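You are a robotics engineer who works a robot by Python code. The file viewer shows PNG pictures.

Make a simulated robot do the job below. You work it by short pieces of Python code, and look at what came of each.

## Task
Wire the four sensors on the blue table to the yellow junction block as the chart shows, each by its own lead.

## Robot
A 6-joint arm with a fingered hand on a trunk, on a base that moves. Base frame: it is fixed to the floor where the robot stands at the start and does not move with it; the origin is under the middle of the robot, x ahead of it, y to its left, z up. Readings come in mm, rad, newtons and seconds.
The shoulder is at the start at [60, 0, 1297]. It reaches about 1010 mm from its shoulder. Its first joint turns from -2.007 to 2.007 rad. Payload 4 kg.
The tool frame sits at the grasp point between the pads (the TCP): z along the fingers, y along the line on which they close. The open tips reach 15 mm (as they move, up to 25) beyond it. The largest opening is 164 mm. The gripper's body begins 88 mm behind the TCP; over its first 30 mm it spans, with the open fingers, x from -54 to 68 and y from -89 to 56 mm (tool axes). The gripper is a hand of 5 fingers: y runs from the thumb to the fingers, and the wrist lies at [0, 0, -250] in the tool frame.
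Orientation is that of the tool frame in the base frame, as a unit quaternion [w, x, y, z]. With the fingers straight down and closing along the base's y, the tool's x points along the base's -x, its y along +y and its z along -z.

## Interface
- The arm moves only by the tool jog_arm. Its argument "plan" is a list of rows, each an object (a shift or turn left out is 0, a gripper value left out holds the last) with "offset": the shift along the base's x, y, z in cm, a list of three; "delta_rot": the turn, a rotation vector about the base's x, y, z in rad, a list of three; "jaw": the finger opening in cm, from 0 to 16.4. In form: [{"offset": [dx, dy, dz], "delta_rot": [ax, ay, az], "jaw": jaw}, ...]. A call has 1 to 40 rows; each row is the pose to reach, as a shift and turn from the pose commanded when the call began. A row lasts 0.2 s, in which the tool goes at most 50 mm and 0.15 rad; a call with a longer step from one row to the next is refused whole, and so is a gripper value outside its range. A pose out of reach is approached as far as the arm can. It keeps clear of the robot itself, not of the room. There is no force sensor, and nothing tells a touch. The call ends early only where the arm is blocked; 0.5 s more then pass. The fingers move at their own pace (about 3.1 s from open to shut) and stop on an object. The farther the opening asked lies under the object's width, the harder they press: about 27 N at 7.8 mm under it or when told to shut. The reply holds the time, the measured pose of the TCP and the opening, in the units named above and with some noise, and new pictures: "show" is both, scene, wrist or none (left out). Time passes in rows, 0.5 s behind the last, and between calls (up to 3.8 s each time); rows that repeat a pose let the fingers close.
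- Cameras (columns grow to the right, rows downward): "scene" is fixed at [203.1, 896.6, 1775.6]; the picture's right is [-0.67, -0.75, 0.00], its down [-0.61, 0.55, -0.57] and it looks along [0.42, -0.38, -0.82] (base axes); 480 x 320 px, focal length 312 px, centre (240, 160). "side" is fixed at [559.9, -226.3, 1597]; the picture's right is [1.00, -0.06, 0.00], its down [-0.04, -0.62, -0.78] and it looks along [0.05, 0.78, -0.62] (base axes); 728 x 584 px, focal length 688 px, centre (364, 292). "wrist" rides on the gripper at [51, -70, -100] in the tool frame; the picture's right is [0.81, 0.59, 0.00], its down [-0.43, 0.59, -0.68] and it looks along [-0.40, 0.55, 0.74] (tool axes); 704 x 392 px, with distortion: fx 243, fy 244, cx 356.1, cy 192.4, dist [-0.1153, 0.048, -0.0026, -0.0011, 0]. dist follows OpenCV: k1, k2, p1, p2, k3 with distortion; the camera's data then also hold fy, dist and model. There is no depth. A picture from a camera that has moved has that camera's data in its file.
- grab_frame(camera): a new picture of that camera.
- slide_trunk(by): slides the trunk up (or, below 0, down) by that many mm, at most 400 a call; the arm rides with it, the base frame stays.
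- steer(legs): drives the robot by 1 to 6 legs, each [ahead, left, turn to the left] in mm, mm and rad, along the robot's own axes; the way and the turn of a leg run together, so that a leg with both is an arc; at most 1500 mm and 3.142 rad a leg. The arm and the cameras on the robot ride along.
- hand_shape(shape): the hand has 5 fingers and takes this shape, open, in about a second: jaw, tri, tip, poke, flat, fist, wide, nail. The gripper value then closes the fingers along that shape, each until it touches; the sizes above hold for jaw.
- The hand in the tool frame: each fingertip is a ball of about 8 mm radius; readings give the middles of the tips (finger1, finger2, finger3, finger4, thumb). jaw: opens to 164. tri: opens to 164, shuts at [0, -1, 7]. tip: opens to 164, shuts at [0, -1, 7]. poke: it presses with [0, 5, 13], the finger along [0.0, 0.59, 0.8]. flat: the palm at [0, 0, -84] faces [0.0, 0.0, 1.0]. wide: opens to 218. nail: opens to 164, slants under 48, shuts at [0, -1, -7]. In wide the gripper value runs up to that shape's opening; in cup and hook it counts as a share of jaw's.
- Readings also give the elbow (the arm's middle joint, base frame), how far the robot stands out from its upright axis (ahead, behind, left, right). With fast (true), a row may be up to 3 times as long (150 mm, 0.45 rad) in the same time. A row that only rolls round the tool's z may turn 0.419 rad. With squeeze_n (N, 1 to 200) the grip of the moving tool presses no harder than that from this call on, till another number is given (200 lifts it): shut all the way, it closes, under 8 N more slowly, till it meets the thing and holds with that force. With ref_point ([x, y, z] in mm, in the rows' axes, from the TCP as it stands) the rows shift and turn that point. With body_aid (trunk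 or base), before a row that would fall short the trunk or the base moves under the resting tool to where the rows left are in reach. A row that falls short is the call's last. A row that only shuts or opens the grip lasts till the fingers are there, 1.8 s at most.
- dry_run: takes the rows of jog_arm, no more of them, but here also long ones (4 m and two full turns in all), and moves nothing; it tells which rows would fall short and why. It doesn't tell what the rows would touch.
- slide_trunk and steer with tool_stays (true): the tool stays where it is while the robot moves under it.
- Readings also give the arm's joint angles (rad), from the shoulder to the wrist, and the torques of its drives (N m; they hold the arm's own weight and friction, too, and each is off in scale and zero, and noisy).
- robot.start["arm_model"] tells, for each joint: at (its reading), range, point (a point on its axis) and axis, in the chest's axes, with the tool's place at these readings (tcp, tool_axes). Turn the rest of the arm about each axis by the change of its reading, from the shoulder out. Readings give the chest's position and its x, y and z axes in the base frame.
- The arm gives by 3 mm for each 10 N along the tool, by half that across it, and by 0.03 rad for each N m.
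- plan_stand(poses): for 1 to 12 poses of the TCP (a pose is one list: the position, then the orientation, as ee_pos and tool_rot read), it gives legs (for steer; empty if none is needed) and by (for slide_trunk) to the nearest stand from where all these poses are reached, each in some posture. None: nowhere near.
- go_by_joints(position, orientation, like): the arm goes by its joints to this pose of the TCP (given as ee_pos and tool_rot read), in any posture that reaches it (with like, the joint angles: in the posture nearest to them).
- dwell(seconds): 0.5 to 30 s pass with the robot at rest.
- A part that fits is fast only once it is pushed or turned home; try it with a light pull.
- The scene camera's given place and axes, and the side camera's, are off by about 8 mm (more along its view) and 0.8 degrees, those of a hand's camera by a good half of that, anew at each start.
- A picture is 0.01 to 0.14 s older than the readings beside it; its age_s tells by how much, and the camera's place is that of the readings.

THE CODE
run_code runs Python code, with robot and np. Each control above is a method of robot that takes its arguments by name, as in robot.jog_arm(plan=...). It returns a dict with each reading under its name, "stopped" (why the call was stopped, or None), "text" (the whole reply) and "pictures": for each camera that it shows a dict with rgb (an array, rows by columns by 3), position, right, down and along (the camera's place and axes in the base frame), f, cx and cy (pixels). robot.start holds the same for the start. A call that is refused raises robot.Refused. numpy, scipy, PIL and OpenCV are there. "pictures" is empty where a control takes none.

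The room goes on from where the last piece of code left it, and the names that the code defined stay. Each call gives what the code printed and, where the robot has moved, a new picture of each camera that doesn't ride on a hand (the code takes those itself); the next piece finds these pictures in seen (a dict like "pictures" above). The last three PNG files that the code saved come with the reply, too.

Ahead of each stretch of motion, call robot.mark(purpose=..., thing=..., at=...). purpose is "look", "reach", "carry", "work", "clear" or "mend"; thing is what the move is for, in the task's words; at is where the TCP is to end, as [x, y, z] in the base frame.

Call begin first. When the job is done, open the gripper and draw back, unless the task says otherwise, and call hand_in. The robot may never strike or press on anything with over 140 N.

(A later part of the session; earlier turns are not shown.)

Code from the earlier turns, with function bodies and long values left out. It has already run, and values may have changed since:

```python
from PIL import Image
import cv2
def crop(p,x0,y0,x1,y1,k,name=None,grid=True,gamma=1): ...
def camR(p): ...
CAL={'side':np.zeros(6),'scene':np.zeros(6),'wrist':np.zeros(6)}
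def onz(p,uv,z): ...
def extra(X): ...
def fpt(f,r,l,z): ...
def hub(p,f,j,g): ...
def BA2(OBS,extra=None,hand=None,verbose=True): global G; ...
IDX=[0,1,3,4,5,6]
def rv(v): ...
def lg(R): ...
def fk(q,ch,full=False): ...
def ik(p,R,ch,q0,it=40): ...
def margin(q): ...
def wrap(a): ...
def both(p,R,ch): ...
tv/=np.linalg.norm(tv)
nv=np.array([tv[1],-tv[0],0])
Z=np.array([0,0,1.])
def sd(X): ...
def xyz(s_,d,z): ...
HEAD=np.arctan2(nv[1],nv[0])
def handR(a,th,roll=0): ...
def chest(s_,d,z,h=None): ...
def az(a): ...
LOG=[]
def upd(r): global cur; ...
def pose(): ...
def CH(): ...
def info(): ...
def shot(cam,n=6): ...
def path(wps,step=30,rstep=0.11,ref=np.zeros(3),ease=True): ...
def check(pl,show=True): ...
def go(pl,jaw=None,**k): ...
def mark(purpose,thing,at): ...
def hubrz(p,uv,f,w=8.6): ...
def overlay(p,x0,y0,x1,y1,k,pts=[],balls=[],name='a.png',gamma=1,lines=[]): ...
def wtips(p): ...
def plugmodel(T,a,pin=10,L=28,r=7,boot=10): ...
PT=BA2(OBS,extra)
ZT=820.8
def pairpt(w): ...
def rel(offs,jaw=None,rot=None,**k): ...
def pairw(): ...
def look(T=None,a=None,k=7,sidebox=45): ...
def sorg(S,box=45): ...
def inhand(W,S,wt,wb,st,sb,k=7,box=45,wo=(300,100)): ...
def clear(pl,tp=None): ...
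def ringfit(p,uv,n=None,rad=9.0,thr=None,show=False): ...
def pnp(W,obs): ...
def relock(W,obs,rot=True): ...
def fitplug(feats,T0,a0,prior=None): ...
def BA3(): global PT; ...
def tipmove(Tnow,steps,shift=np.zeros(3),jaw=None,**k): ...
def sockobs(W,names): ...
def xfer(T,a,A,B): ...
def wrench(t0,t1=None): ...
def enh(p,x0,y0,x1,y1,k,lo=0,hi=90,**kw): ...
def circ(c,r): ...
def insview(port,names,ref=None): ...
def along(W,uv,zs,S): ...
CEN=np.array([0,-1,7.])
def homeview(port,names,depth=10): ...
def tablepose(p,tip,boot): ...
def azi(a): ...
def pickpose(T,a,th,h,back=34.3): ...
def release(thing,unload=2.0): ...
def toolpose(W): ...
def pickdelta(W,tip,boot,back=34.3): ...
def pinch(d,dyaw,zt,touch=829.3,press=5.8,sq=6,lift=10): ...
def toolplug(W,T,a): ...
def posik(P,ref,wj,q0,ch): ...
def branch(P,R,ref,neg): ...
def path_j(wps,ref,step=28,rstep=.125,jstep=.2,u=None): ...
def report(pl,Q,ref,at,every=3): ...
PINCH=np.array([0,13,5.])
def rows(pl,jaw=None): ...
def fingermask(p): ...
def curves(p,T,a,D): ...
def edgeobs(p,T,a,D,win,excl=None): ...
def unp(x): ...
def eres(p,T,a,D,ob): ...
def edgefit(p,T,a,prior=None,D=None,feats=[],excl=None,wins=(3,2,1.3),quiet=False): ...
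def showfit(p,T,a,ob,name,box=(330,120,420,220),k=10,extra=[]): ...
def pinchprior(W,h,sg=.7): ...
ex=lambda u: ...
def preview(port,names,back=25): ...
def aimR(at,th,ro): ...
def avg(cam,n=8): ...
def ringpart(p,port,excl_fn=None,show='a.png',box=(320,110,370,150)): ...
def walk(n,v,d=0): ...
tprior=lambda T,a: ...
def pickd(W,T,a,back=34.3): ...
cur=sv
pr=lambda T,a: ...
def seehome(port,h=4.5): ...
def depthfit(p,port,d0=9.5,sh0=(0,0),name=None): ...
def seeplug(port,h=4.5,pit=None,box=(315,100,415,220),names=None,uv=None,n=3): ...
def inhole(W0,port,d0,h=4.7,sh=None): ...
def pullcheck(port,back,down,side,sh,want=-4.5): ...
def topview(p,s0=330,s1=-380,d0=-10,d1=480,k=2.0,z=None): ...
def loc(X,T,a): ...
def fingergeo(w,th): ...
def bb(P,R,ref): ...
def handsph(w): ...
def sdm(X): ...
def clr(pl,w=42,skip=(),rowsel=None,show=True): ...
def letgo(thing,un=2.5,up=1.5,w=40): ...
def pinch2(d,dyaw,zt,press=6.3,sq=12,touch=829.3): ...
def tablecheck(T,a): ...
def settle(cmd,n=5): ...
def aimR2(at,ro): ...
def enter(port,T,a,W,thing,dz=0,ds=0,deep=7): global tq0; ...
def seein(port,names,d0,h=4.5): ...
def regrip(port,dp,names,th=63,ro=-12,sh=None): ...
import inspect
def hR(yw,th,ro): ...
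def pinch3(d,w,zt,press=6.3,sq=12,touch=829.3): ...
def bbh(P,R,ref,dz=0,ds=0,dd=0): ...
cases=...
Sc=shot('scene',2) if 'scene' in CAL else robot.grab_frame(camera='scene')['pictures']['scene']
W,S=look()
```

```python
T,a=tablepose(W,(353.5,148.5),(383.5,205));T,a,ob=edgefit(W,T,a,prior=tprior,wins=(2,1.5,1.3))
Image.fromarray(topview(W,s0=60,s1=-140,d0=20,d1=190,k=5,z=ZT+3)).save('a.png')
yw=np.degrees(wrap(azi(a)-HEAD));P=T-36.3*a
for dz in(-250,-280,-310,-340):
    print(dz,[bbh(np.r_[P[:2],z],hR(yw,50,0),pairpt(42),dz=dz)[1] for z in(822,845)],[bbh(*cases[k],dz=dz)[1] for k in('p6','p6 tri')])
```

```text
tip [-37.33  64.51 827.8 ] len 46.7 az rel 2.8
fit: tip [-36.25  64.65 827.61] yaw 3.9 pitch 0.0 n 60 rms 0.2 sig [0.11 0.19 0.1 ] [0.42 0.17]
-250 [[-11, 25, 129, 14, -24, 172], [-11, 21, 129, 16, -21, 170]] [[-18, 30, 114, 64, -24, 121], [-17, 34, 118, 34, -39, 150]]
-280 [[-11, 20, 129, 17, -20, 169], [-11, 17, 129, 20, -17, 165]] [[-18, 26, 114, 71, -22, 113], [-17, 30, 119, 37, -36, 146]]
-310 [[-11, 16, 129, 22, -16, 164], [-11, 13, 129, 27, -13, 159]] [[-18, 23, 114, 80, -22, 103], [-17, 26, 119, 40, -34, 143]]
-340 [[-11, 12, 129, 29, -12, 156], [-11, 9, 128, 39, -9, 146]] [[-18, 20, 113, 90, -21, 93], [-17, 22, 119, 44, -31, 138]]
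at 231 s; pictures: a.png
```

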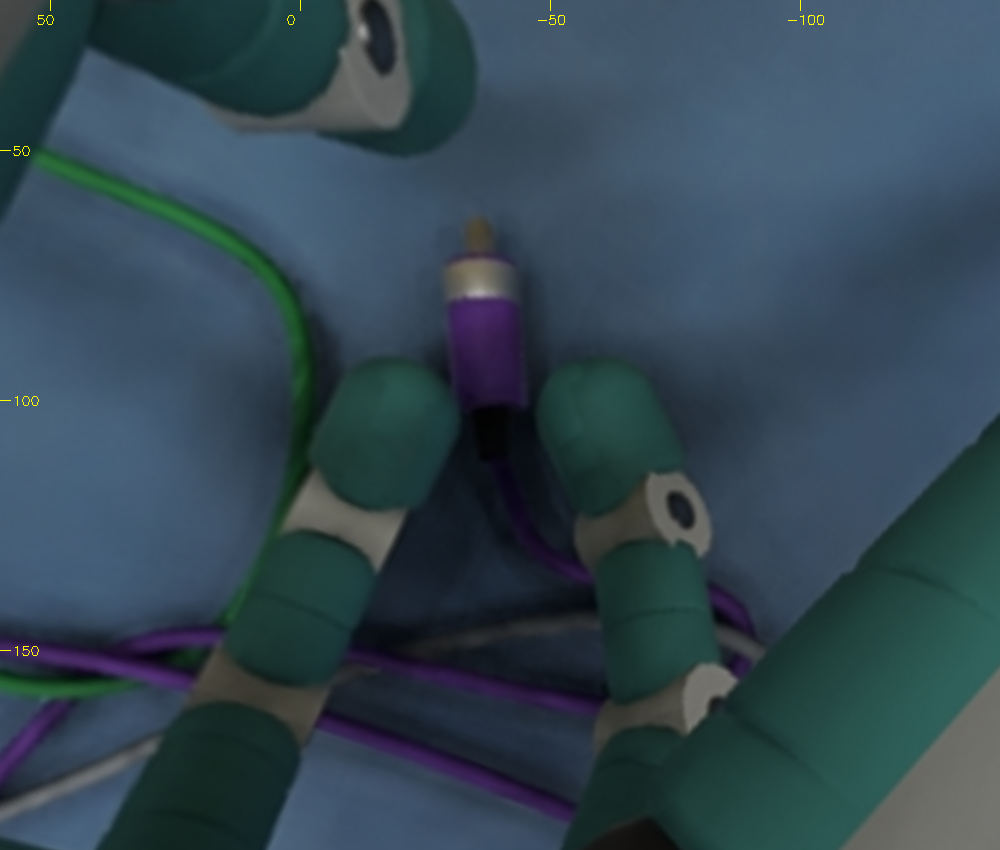

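```python
mark('mend','purple lead plug for port 6',pose()[0])
r=upd(robot.slide_trunk(by=-280,tool_stays=True));info();print(cur['chest position'])
P,R1=pickpose(T,a,47.5,10)
pl=path([(P,R1)],step=10,rstep=.06,ref=pairpt(42));m,Q=check(pl);clr(pl,42)
if m>np.radians(2) and not r['stopped']:
    mark('reach','purple lead plug for port 6',pl[-1][0])
    go(pl,None,squeeze_n=12)
    W,S=look(T,a)
    T,a,ob=edgefit(W,T,a,prior=tprior,wins=(4,2,1.5,1.3))
    d,dyaw,zt=pickd(W,T,a)
```

```text
t 236.0 stopped None tcp [769.6 514.1 871.1] sd [-42.08  95.35 871.1 ] w 42.2 q [-16.  17.   0. 128.  56. -21. 132.] 
 tips [[112.7, -37.0, -10.8], [17.4, 22.8, 5.8], [-17.4, 22.3, 6.7], [-112.2, -36.2, -10.1], [0.2, -28.8, 6.5]] 
 torq [-1.06, -16.17, 0.91, -8.81, -0.36, -0.91, -0.04]
[188.3, 244.6, 1018.0]
rows 4 margin deg 10.1 err 0.0 max dq 0.2 min|j6| 14.0 end q [-11.  18.   0. 128.  24. -14. 162.] wrist min d,z 274.0 1030.0
clear: {'table': (9.5, 3, 'f2')}
t 237.3 stopped None tcp [771.9 518.  860.6] sd [-39.02  92.01 860.6 ] w 42.2 q [-11.  17.   0. 128.  21. -14. 165.] 
 tips [[112.7, -37.0, -10.8], [17.4, 22.8, 5.8], [-17.4, 22.3, 6.7], [-112.2, -36.2, -10.1], [0.2, -28.8, 6.5]] 
 torq [-0.95, -17.49, 0.84, -8.33, -0.15, -1.06, -0.06]
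 miss [-1.21 -1.42 -0.39] [0.09 0.02 0.36]
fit: tip [-34.83  64.69 827.65] yaw 3.8 pitch -0.0 n 57 rms 0.24 sig [0.09 0.17 0.12] [0.34 0.17]
shift along 1.0 left 2.1 yaw -0.4 pair z 839.8 840.7
at 237 s; pictures: scene, side, a.png, b.png
```

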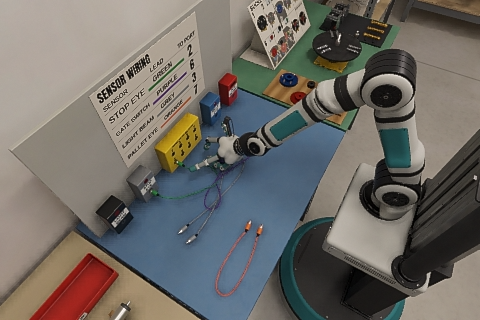

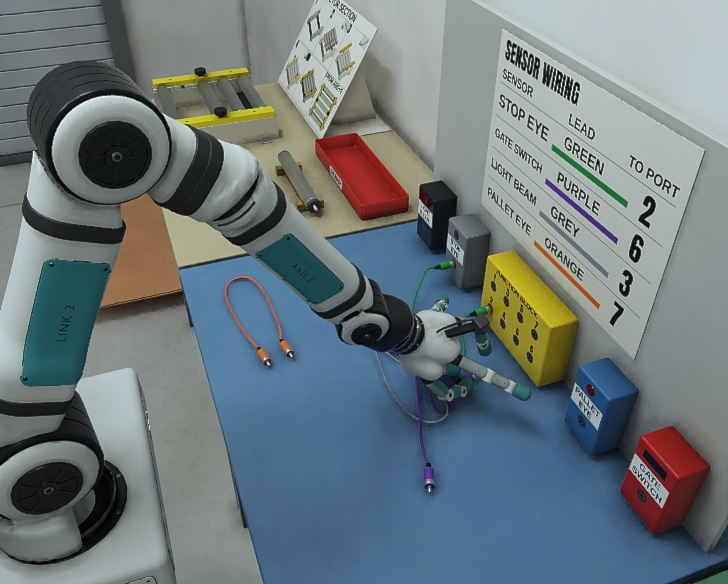

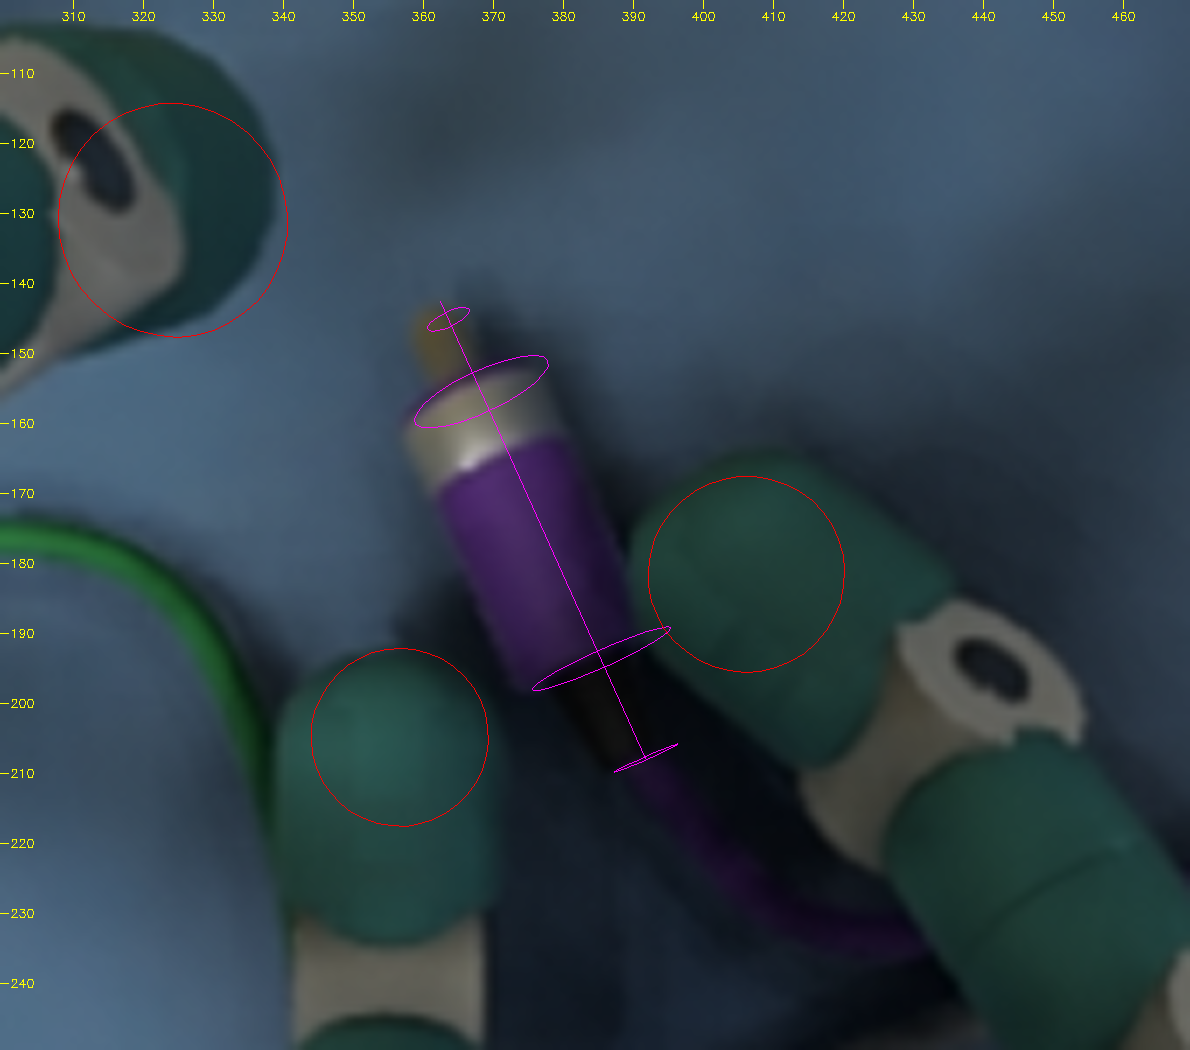

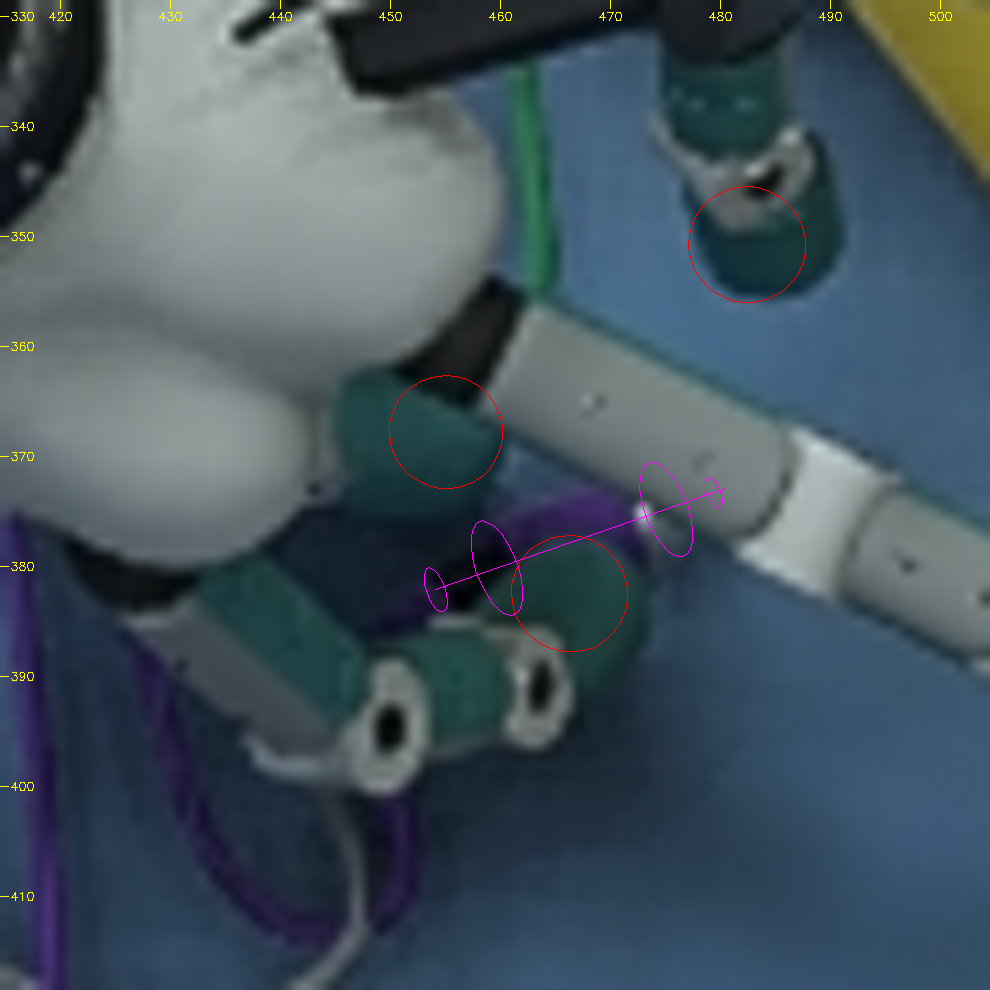

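```python
mark('reach','purple lead plug for port 6',pose()[0]+d-Z*(zt-823))
n0=len(LOG);tq0=np.array(cur['joint torques'])
pinch2(d,dyaw,zt,press=6.5)
wrench(tq0)
print([ (r['time_s'],r['width'],r['fingertips'][1],r['fingertips'][2]) for r in LOG[n0:]])
W1,T1,a1=tablecheck(T,a)
```

```text
t 239.7 stopped None tcp [773.4 521.6 843.7] sd [-36.01  89.53 843.7 ] w 16.1 q [-11.  20.   0. 128.  21. -17. 166.] 
 tips [[99.8, -32.4, 0.6], [11.9, 7.5, 4.6], [-12.4, 8.0, 4.9], [-100.2, -32.2, 0.0], [-0.1, -7.8, 1.7]] 
 torq [-0.94, -18.0, 0.83, -8.48, -0.16, -1.04, -0.07]
t 240.9 stopped None tcp [773.4 522.3 844.8] sd [-35.34  89.32 844.8 ] w 15.4 q [-12.  20.   0. 128.  21. -16. 165.] 
 tips [[113.1, -36.8, -10.4], [12.9, 14.0, 8.4], [-12.3, 12.9, 8.6], [-112.8, -36.5, -11.1], [-0.4, -15.8, 7.5]] 
 torq [-1.05, -15.58, 0.81, -6.93, -0.14, -0.61, -0.05]
pair [-35.84  92.08 829.14]
force by hand: push 0.4 left 0.2 up -3.2
[(239.7, 16.1, [11.9, 7.5, 4.6], [-12.4, 8.0, 4.9]), (240.3, 15.8, [12.9, 14.0, 8.4], [-13.6, 14.2, 7.7]), (240.9, 15.4, [12.9, 14.0, 8.4], [-12.3, 12.9, 8.6])]
fit: tip [-33.72  57.22 827.64] yaw 2.6 pitch -0.0 n 49 rms 0.24 sig [0.1  0.21 0.11] [0.46 0.17]
tip in tool [ 0.47 -8.65 35.89] theta 47.6 yaw 1.1 pinch behind tip 35.1 pair above axis 2.1 lat 0.5
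pic-reading [-0.19 -0.07  0.65]
at 241 s; pictures: scene, side, a.png, b.png
```

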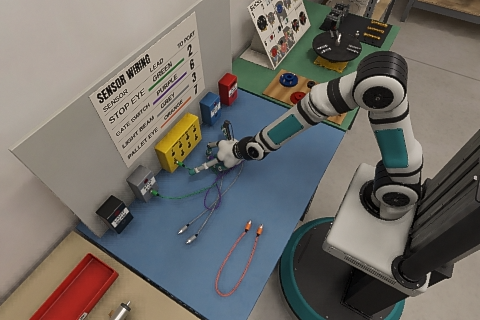

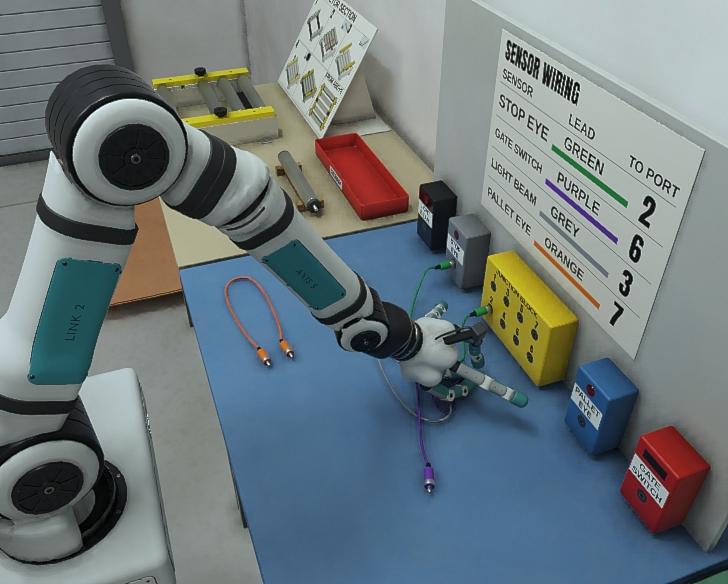

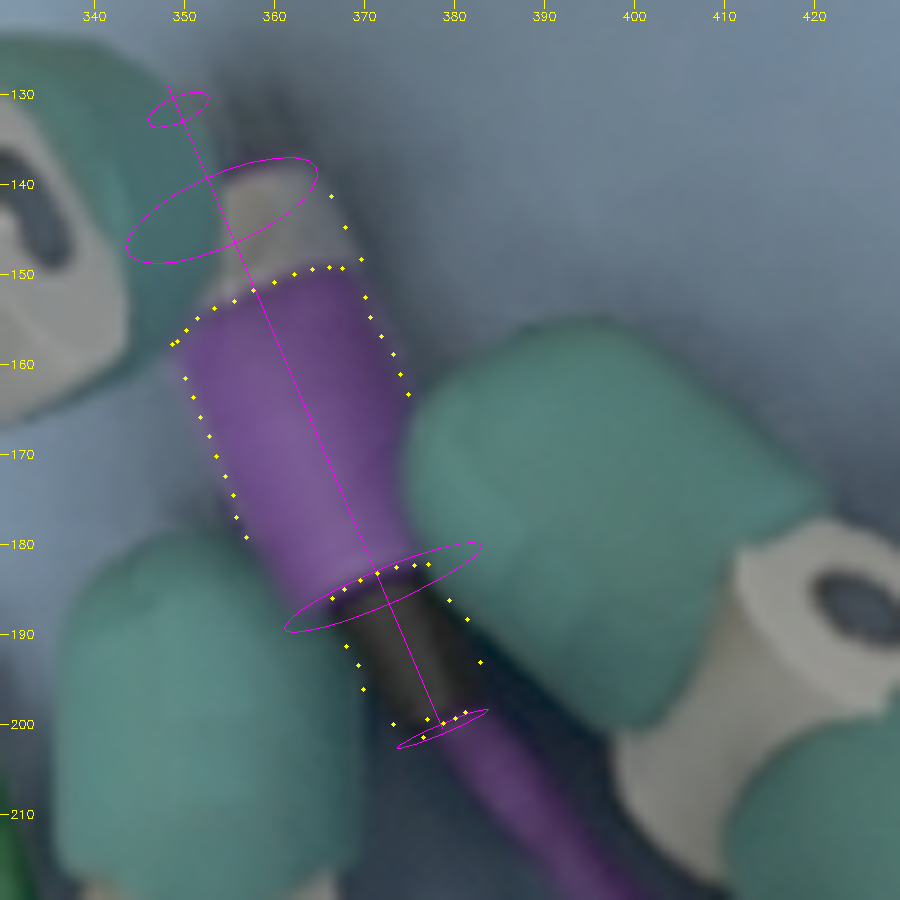

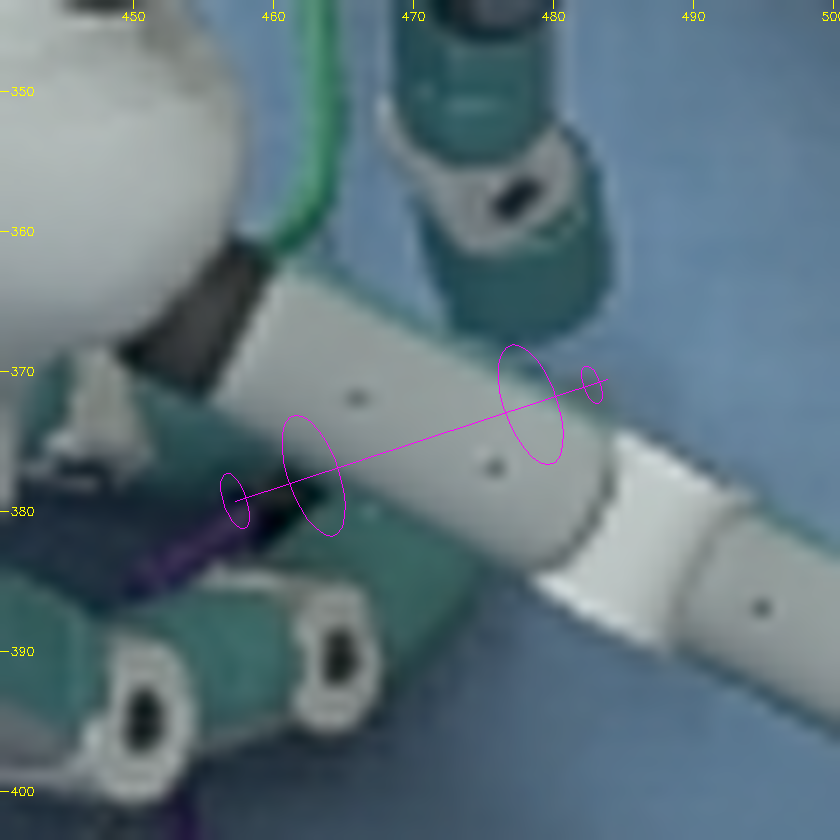

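```python
REF=(T1,a1,W1);Tt,at=toolplug(W1,T1,a1)
p0,R0=pose();Rg=aimR2(at,-12);Pg=PT['p6']-16*nv+0.8*Z;P0=p0+R0@Tt
Rm=rv(lg(Rg@R0.T)*.6)@R0
pl=path([(P0+10*Z,R0),(Pg-24*nv-7*tv-4*Z,Rm),(Pg,Rg)],step=12,rstep=.05,ref=Tt)
m,Q=check(pl);clr(pl,16)
pe=[(Pg+23*nv-Rg@Tt,Rg)];clr(pe,16)
print([sd(p+R@Tt).round().tolist() for p,R in pl])
if m>np.radians(2):
    mark('carry','purple lead plug for port 6',pl[-1][0])
    go(pl)
    W,S,T,a,T0,a0=seeplug('p6',h=3.5,names=['p6','p8','p7','p5'])
```

```text
tip in tool [ 0.47 -8.65 35.89] theta 47.6 yaw 1.1 pinch behind tip 35.1 pair above axis 2.1 lat 0.5
rows 7 margin deg 8.8 err 0.0 max dq 0.29 min|j6| 15.0 end q [-18.  23.   0. 117.  78. -21. 106.] wrist min d,z 231.0 1018.0
clear: {'table': (5.5, 0, 'f3'), 'block': (24.1, 6, 'th')}
clear: {'block': (1.1, 0, 'th')}
[[-34.0, 57.0, 831.0], [-33.0, 56.0, 842.0], [-31.0, 49.0, 852.0], [-28.0, 39.0, 860.0], [-25.0, 30.0, 862.0], [-22.0, 19.0, 864.0], [-21.0, 14.0, 864.0]]
t 242.8 stopped None tcp [808.2 551.2 881.9] sd [-17.84  47.61 881.9 ] w 16.0 q [-18.  22.   0. 118.  78. -21. 107.] 
 tips [[113.1, -36.8, -10.4], [12.2, 13.4, 6.8], [-11.9, 14.5, 7.2], [-112.8, -36.5, -11.1], [-0.4, -15.8, 7.5]] 
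 torq [-0.38, -18.92, 0.77, -9.71, -0.45, -0.53, -0.03]
 miss [-1.01 -0.79  0.3 ] [ 0.35  0.26 -0.14]
p6 [338.3  107.73] 8.91 0.09 | p8 [399.76  75.17] 8.94 0.06 | p7 [389.13  17.33] 9.07 0.05 | p5 [303.65  67.41] 8.99 0.01 | 
relock [-0.43  0.26 -1.74  0.13  3.93  1.27] 0.06816325553509728
pred [-0.33 15.54 -0.27] yaw -0.1 pitch -0.2
fit: tip [-20.93  13.92 863.34] yaw 0.3 pitch -0.1 n 46 rms 0.2 sig [0.12 0.2  0.5 ] [0.32 0.21]
[-0.01 15.86 -0.02]
tip in tool [ 0.2  -8.66 35.45] theta 47.5 yaw 0.7 pinch behind tip 36.3 pair above axis 2.6 lat 0.4
at 243 s; pictures: scene, side, a.png, b.png, c.png
```

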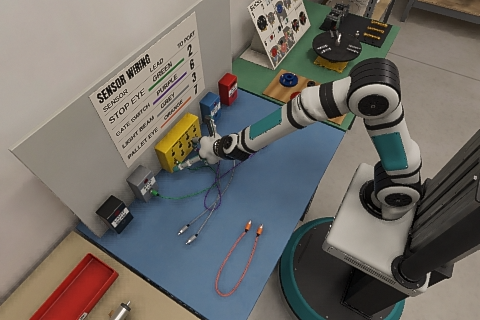

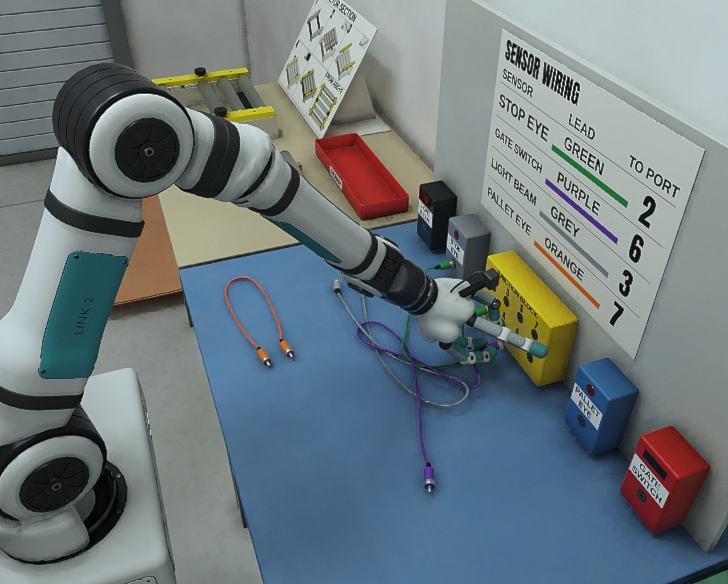

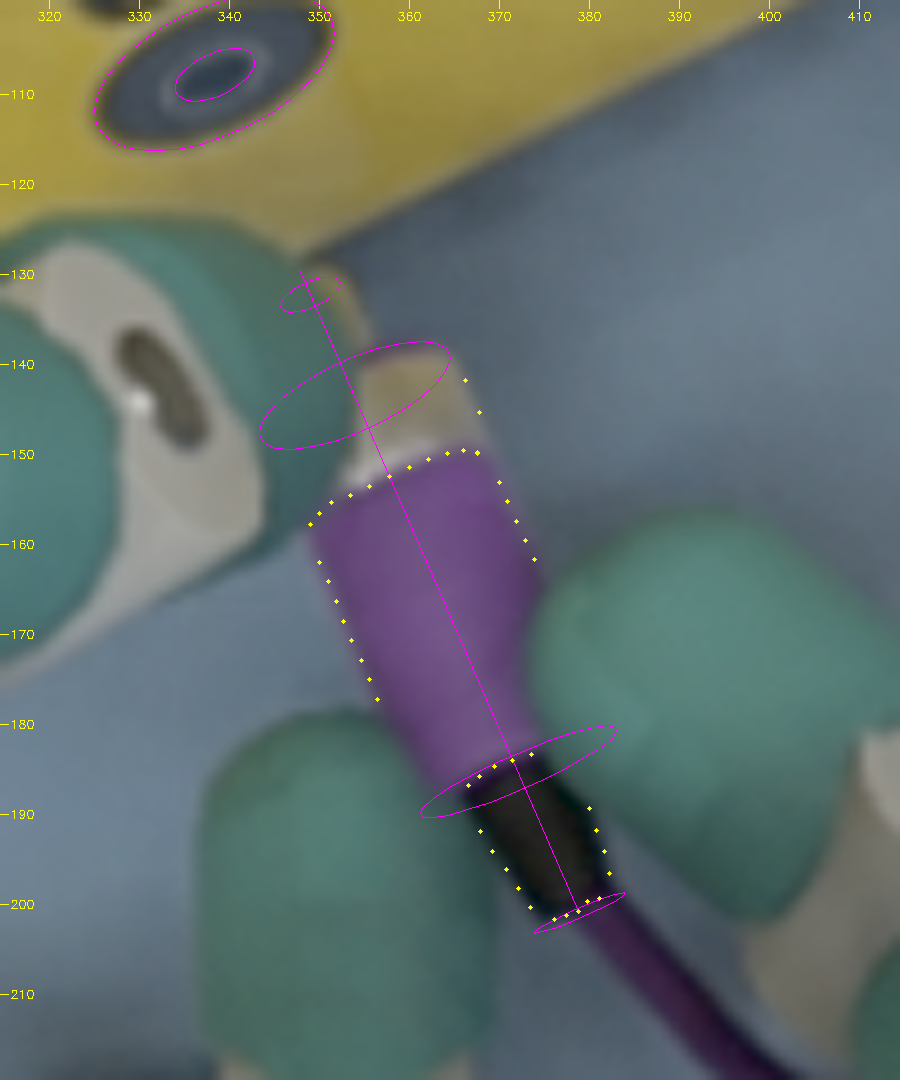

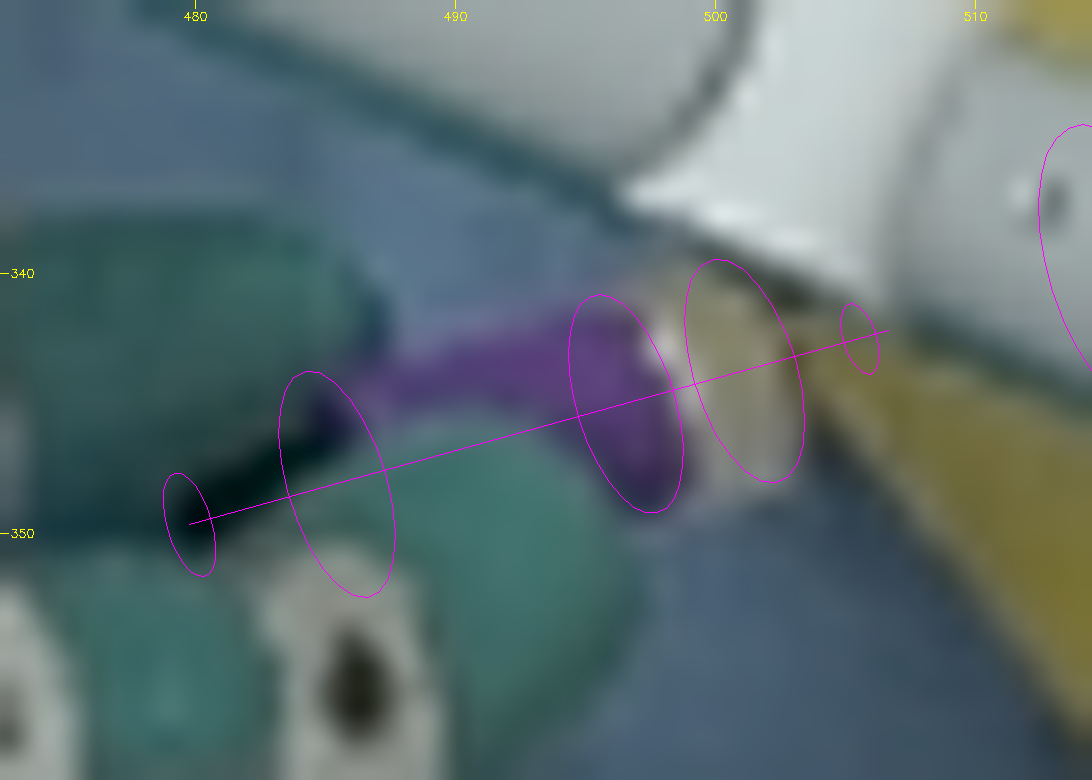

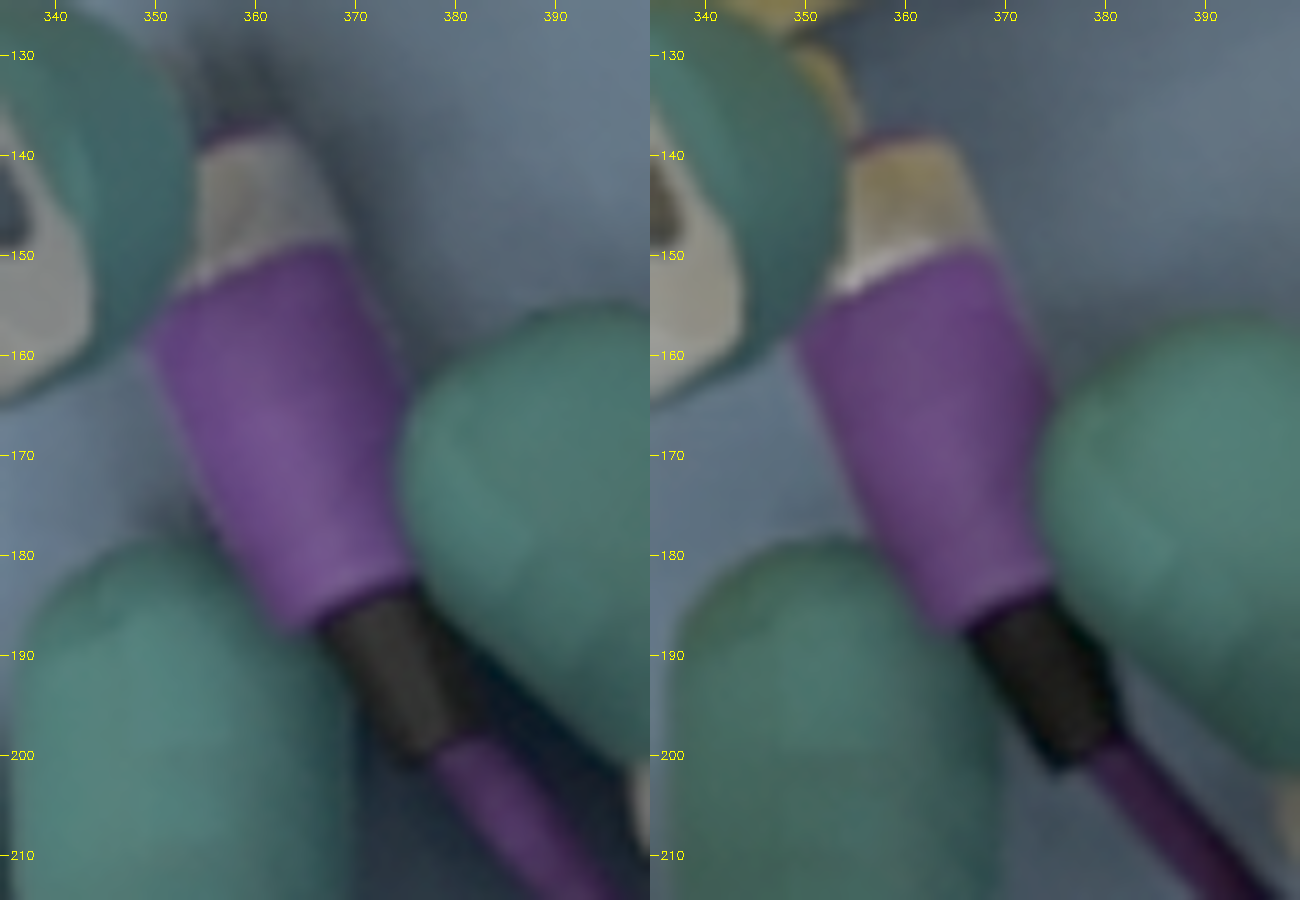

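```python
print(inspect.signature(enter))
enter('p6',T,a,W,'purple lead plug into port 6',dz=.3)
W,S,dp=seein('p6',['p8','p7','p5'],3.)
```

```text
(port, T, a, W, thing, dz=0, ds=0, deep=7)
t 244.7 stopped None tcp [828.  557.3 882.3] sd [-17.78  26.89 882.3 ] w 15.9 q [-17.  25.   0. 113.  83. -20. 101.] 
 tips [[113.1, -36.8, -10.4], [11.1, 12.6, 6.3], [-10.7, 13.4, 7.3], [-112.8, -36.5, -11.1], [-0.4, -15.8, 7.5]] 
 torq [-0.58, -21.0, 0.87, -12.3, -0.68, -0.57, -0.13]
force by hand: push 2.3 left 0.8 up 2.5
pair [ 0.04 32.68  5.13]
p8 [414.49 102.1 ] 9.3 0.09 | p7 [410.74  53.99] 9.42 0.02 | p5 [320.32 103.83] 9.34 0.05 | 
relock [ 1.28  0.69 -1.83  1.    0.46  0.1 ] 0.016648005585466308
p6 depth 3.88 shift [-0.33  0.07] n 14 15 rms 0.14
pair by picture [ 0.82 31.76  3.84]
at 245 s; pictures: scene, side, a.png, b.png
```

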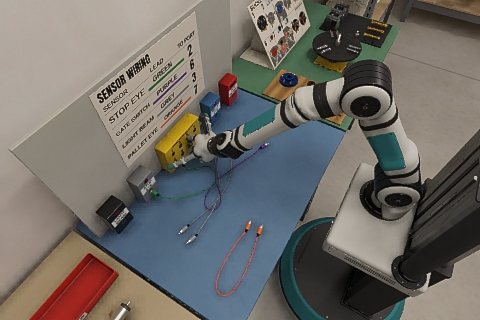

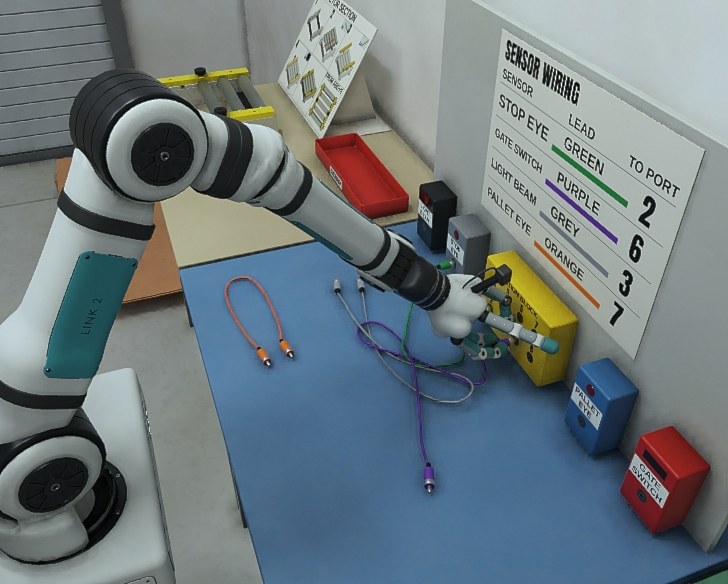

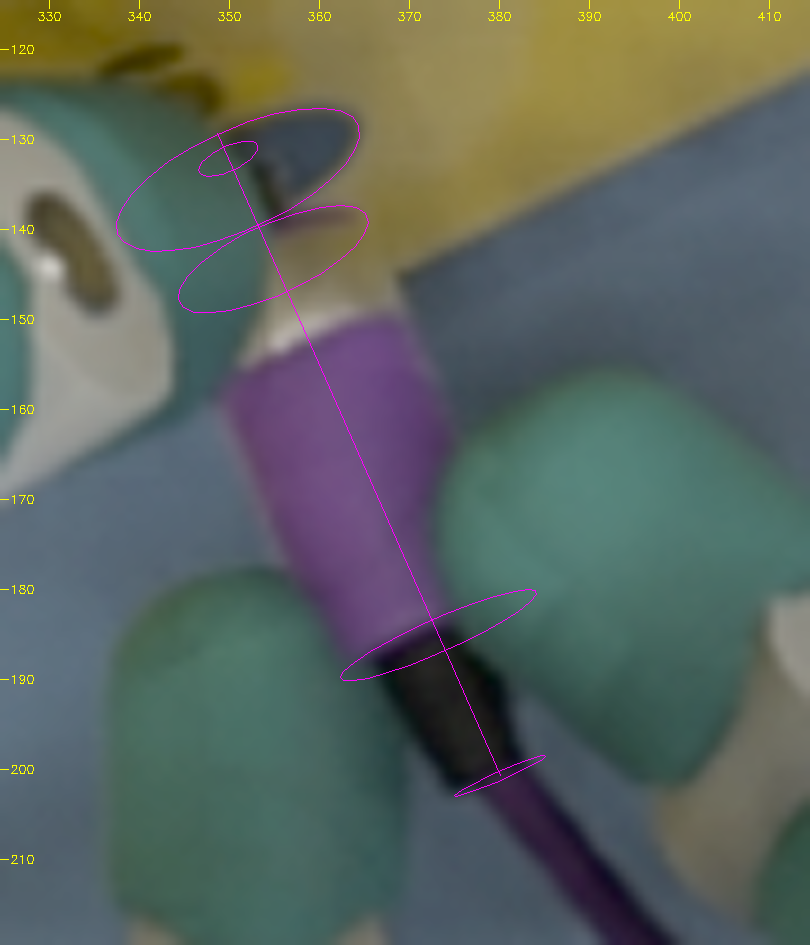

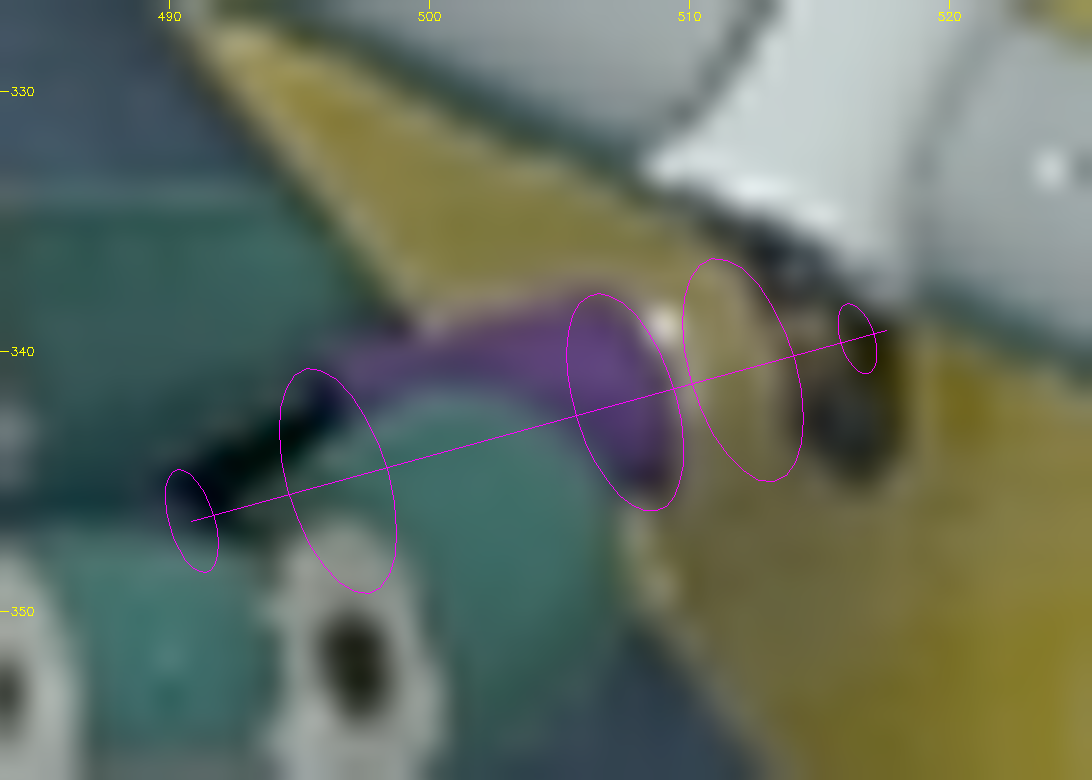

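```python
mark('work','purple lead plug into port 6',pose()[0]+7*nv)
v=7*nv+1.0*Z-.5*tv
rel([v*.3,v*.6,v*.85,v]);wrench(tq0)
W,S,dp=seein('p6',['p8','p7','p5'],7.)
```

```text
t 246.0 stopped None tcp [833.8 560.4 883.1] sd [-16.51  20.44 883.1 ] w 16.5 q [-17.  25.   0. 112.  85. -20.  98.] 
 tips [[113.1, -36.8, -10.4], [10.0, 13.8, 7.6], [-10.9, 13.9, 7.9], [-112.8, -36.5, -11.1], [-0.4, -14.6, 6.0]] 
 torq [0.28, -21.94, 0.74, -14.26, -1.14, -0.79, -0.04]
force by hand: push 8.2 left 0.6 up 2.4
p8 [418.9  112.38] 9.26 0.14 | p7 [417.42  69.  ] 9.38 0.07 | p5 [325.95 117.98] 9.32 0.08 | 
relock [ 1.37 -0.78 -1.18 -0.61 -0.4   0.21] 0.01275983796278979
p6 depth 9.44 shift [ 0.64 -0.17] n 14 15 rms 0.11
pair by picture [ 0.79 25.06  3.33]
at 246 s; pictures: scene, side, a.png, b.png
```

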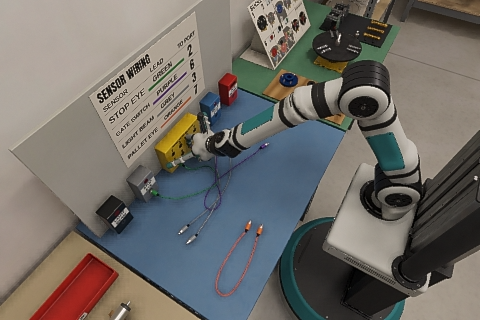

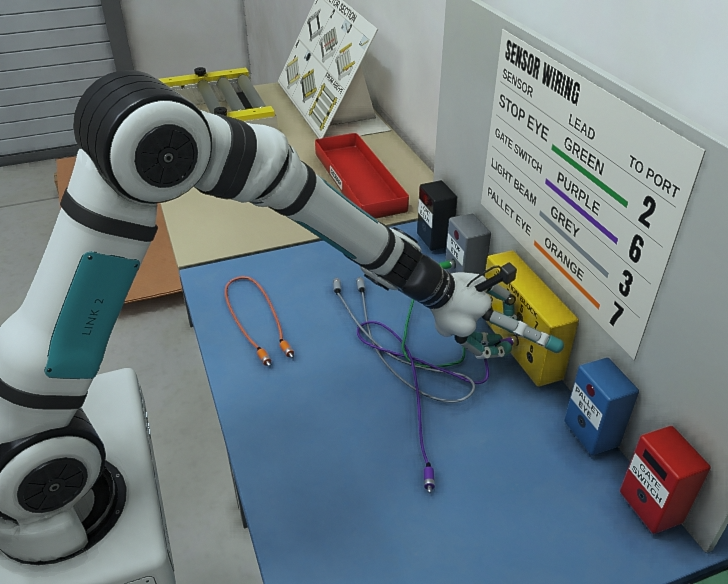

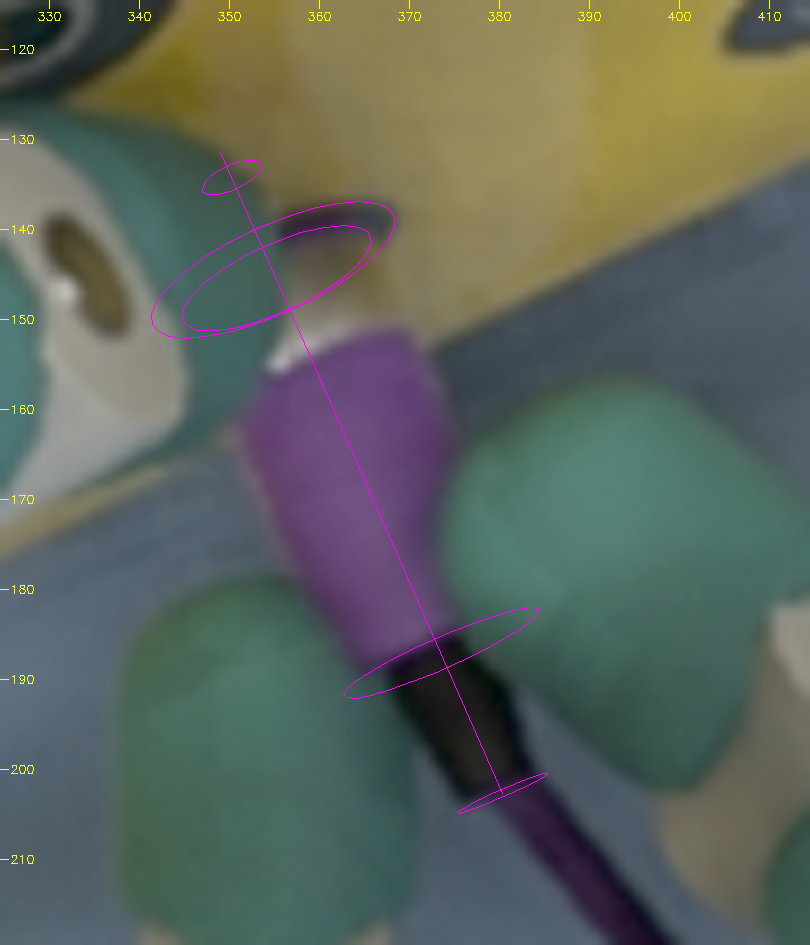

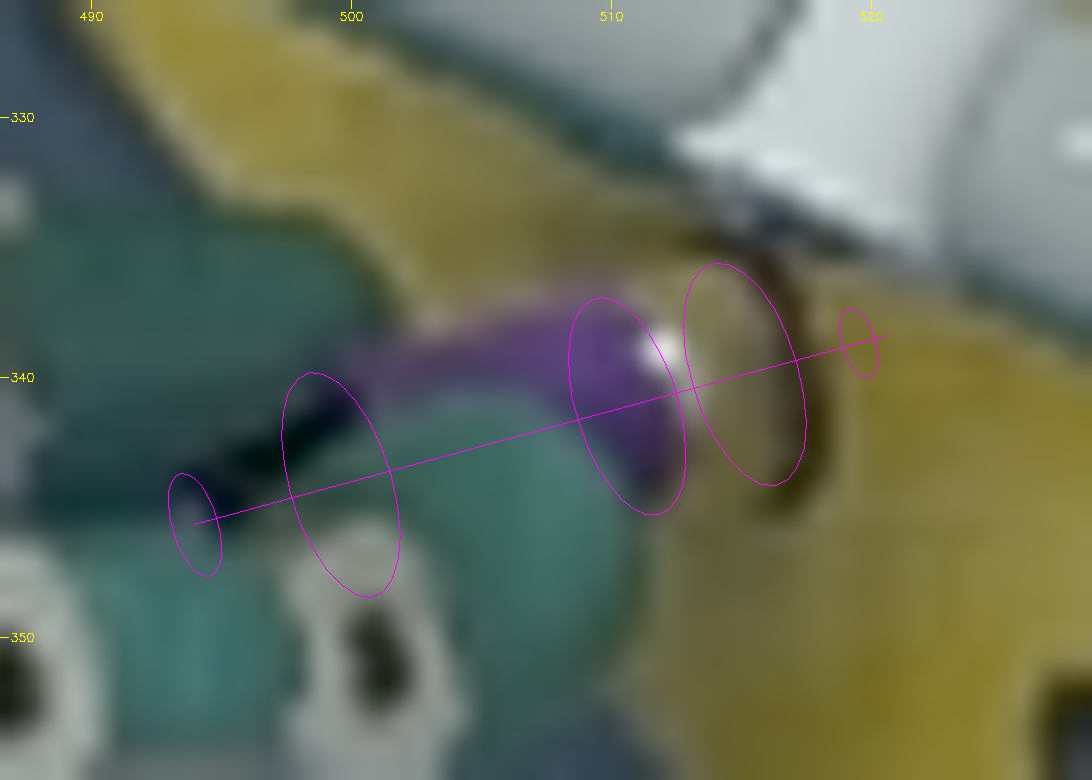

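```python
v=3*nv+.3*Z-.3*tv
rel([v*.5,v]);wrench(tq0)
W,S,dp=seein('p6',['p8','p7','p5'],9.5)
```

```text
t 246.9 stopped None tcp [835.7 560.2 882.3] sd [-17.25  18.68 882.3 ] w 16.9 q [-17.  25.   0. 112.  85. -20.  99.] 
 tips [[113.1, -36.8, -10.4], [10.0, 13.8, 7.6], [-10.9, 13.9, 7.9], [-112.8, -36.5, -11.1], [-0.2, -14.3, 5.5]] 
 torq [1.5, -23.97, 0.74, -16.82, -1.31, -1.32, -0.12]
force by hand: push 10.9 left -0.6 up 4.8
p8 [419.22 113.99] 9.16 0.06 | p7 [418.36  70.86] 9.27 0.06 | p5 [326.7  119.31] 9.19 0.09 | 
relock [ 0.61  0.11 -1.23 -0.46  1.31  0.9 ] 0.027194970636031712
p6 depth 10.14 shift [ 1.12 -0.14] n 13 15 rms 0.14
pair by picture [ 0.63 24.35  3.44]
at 247 s; pictures: scene, side, a.png, b.png
```

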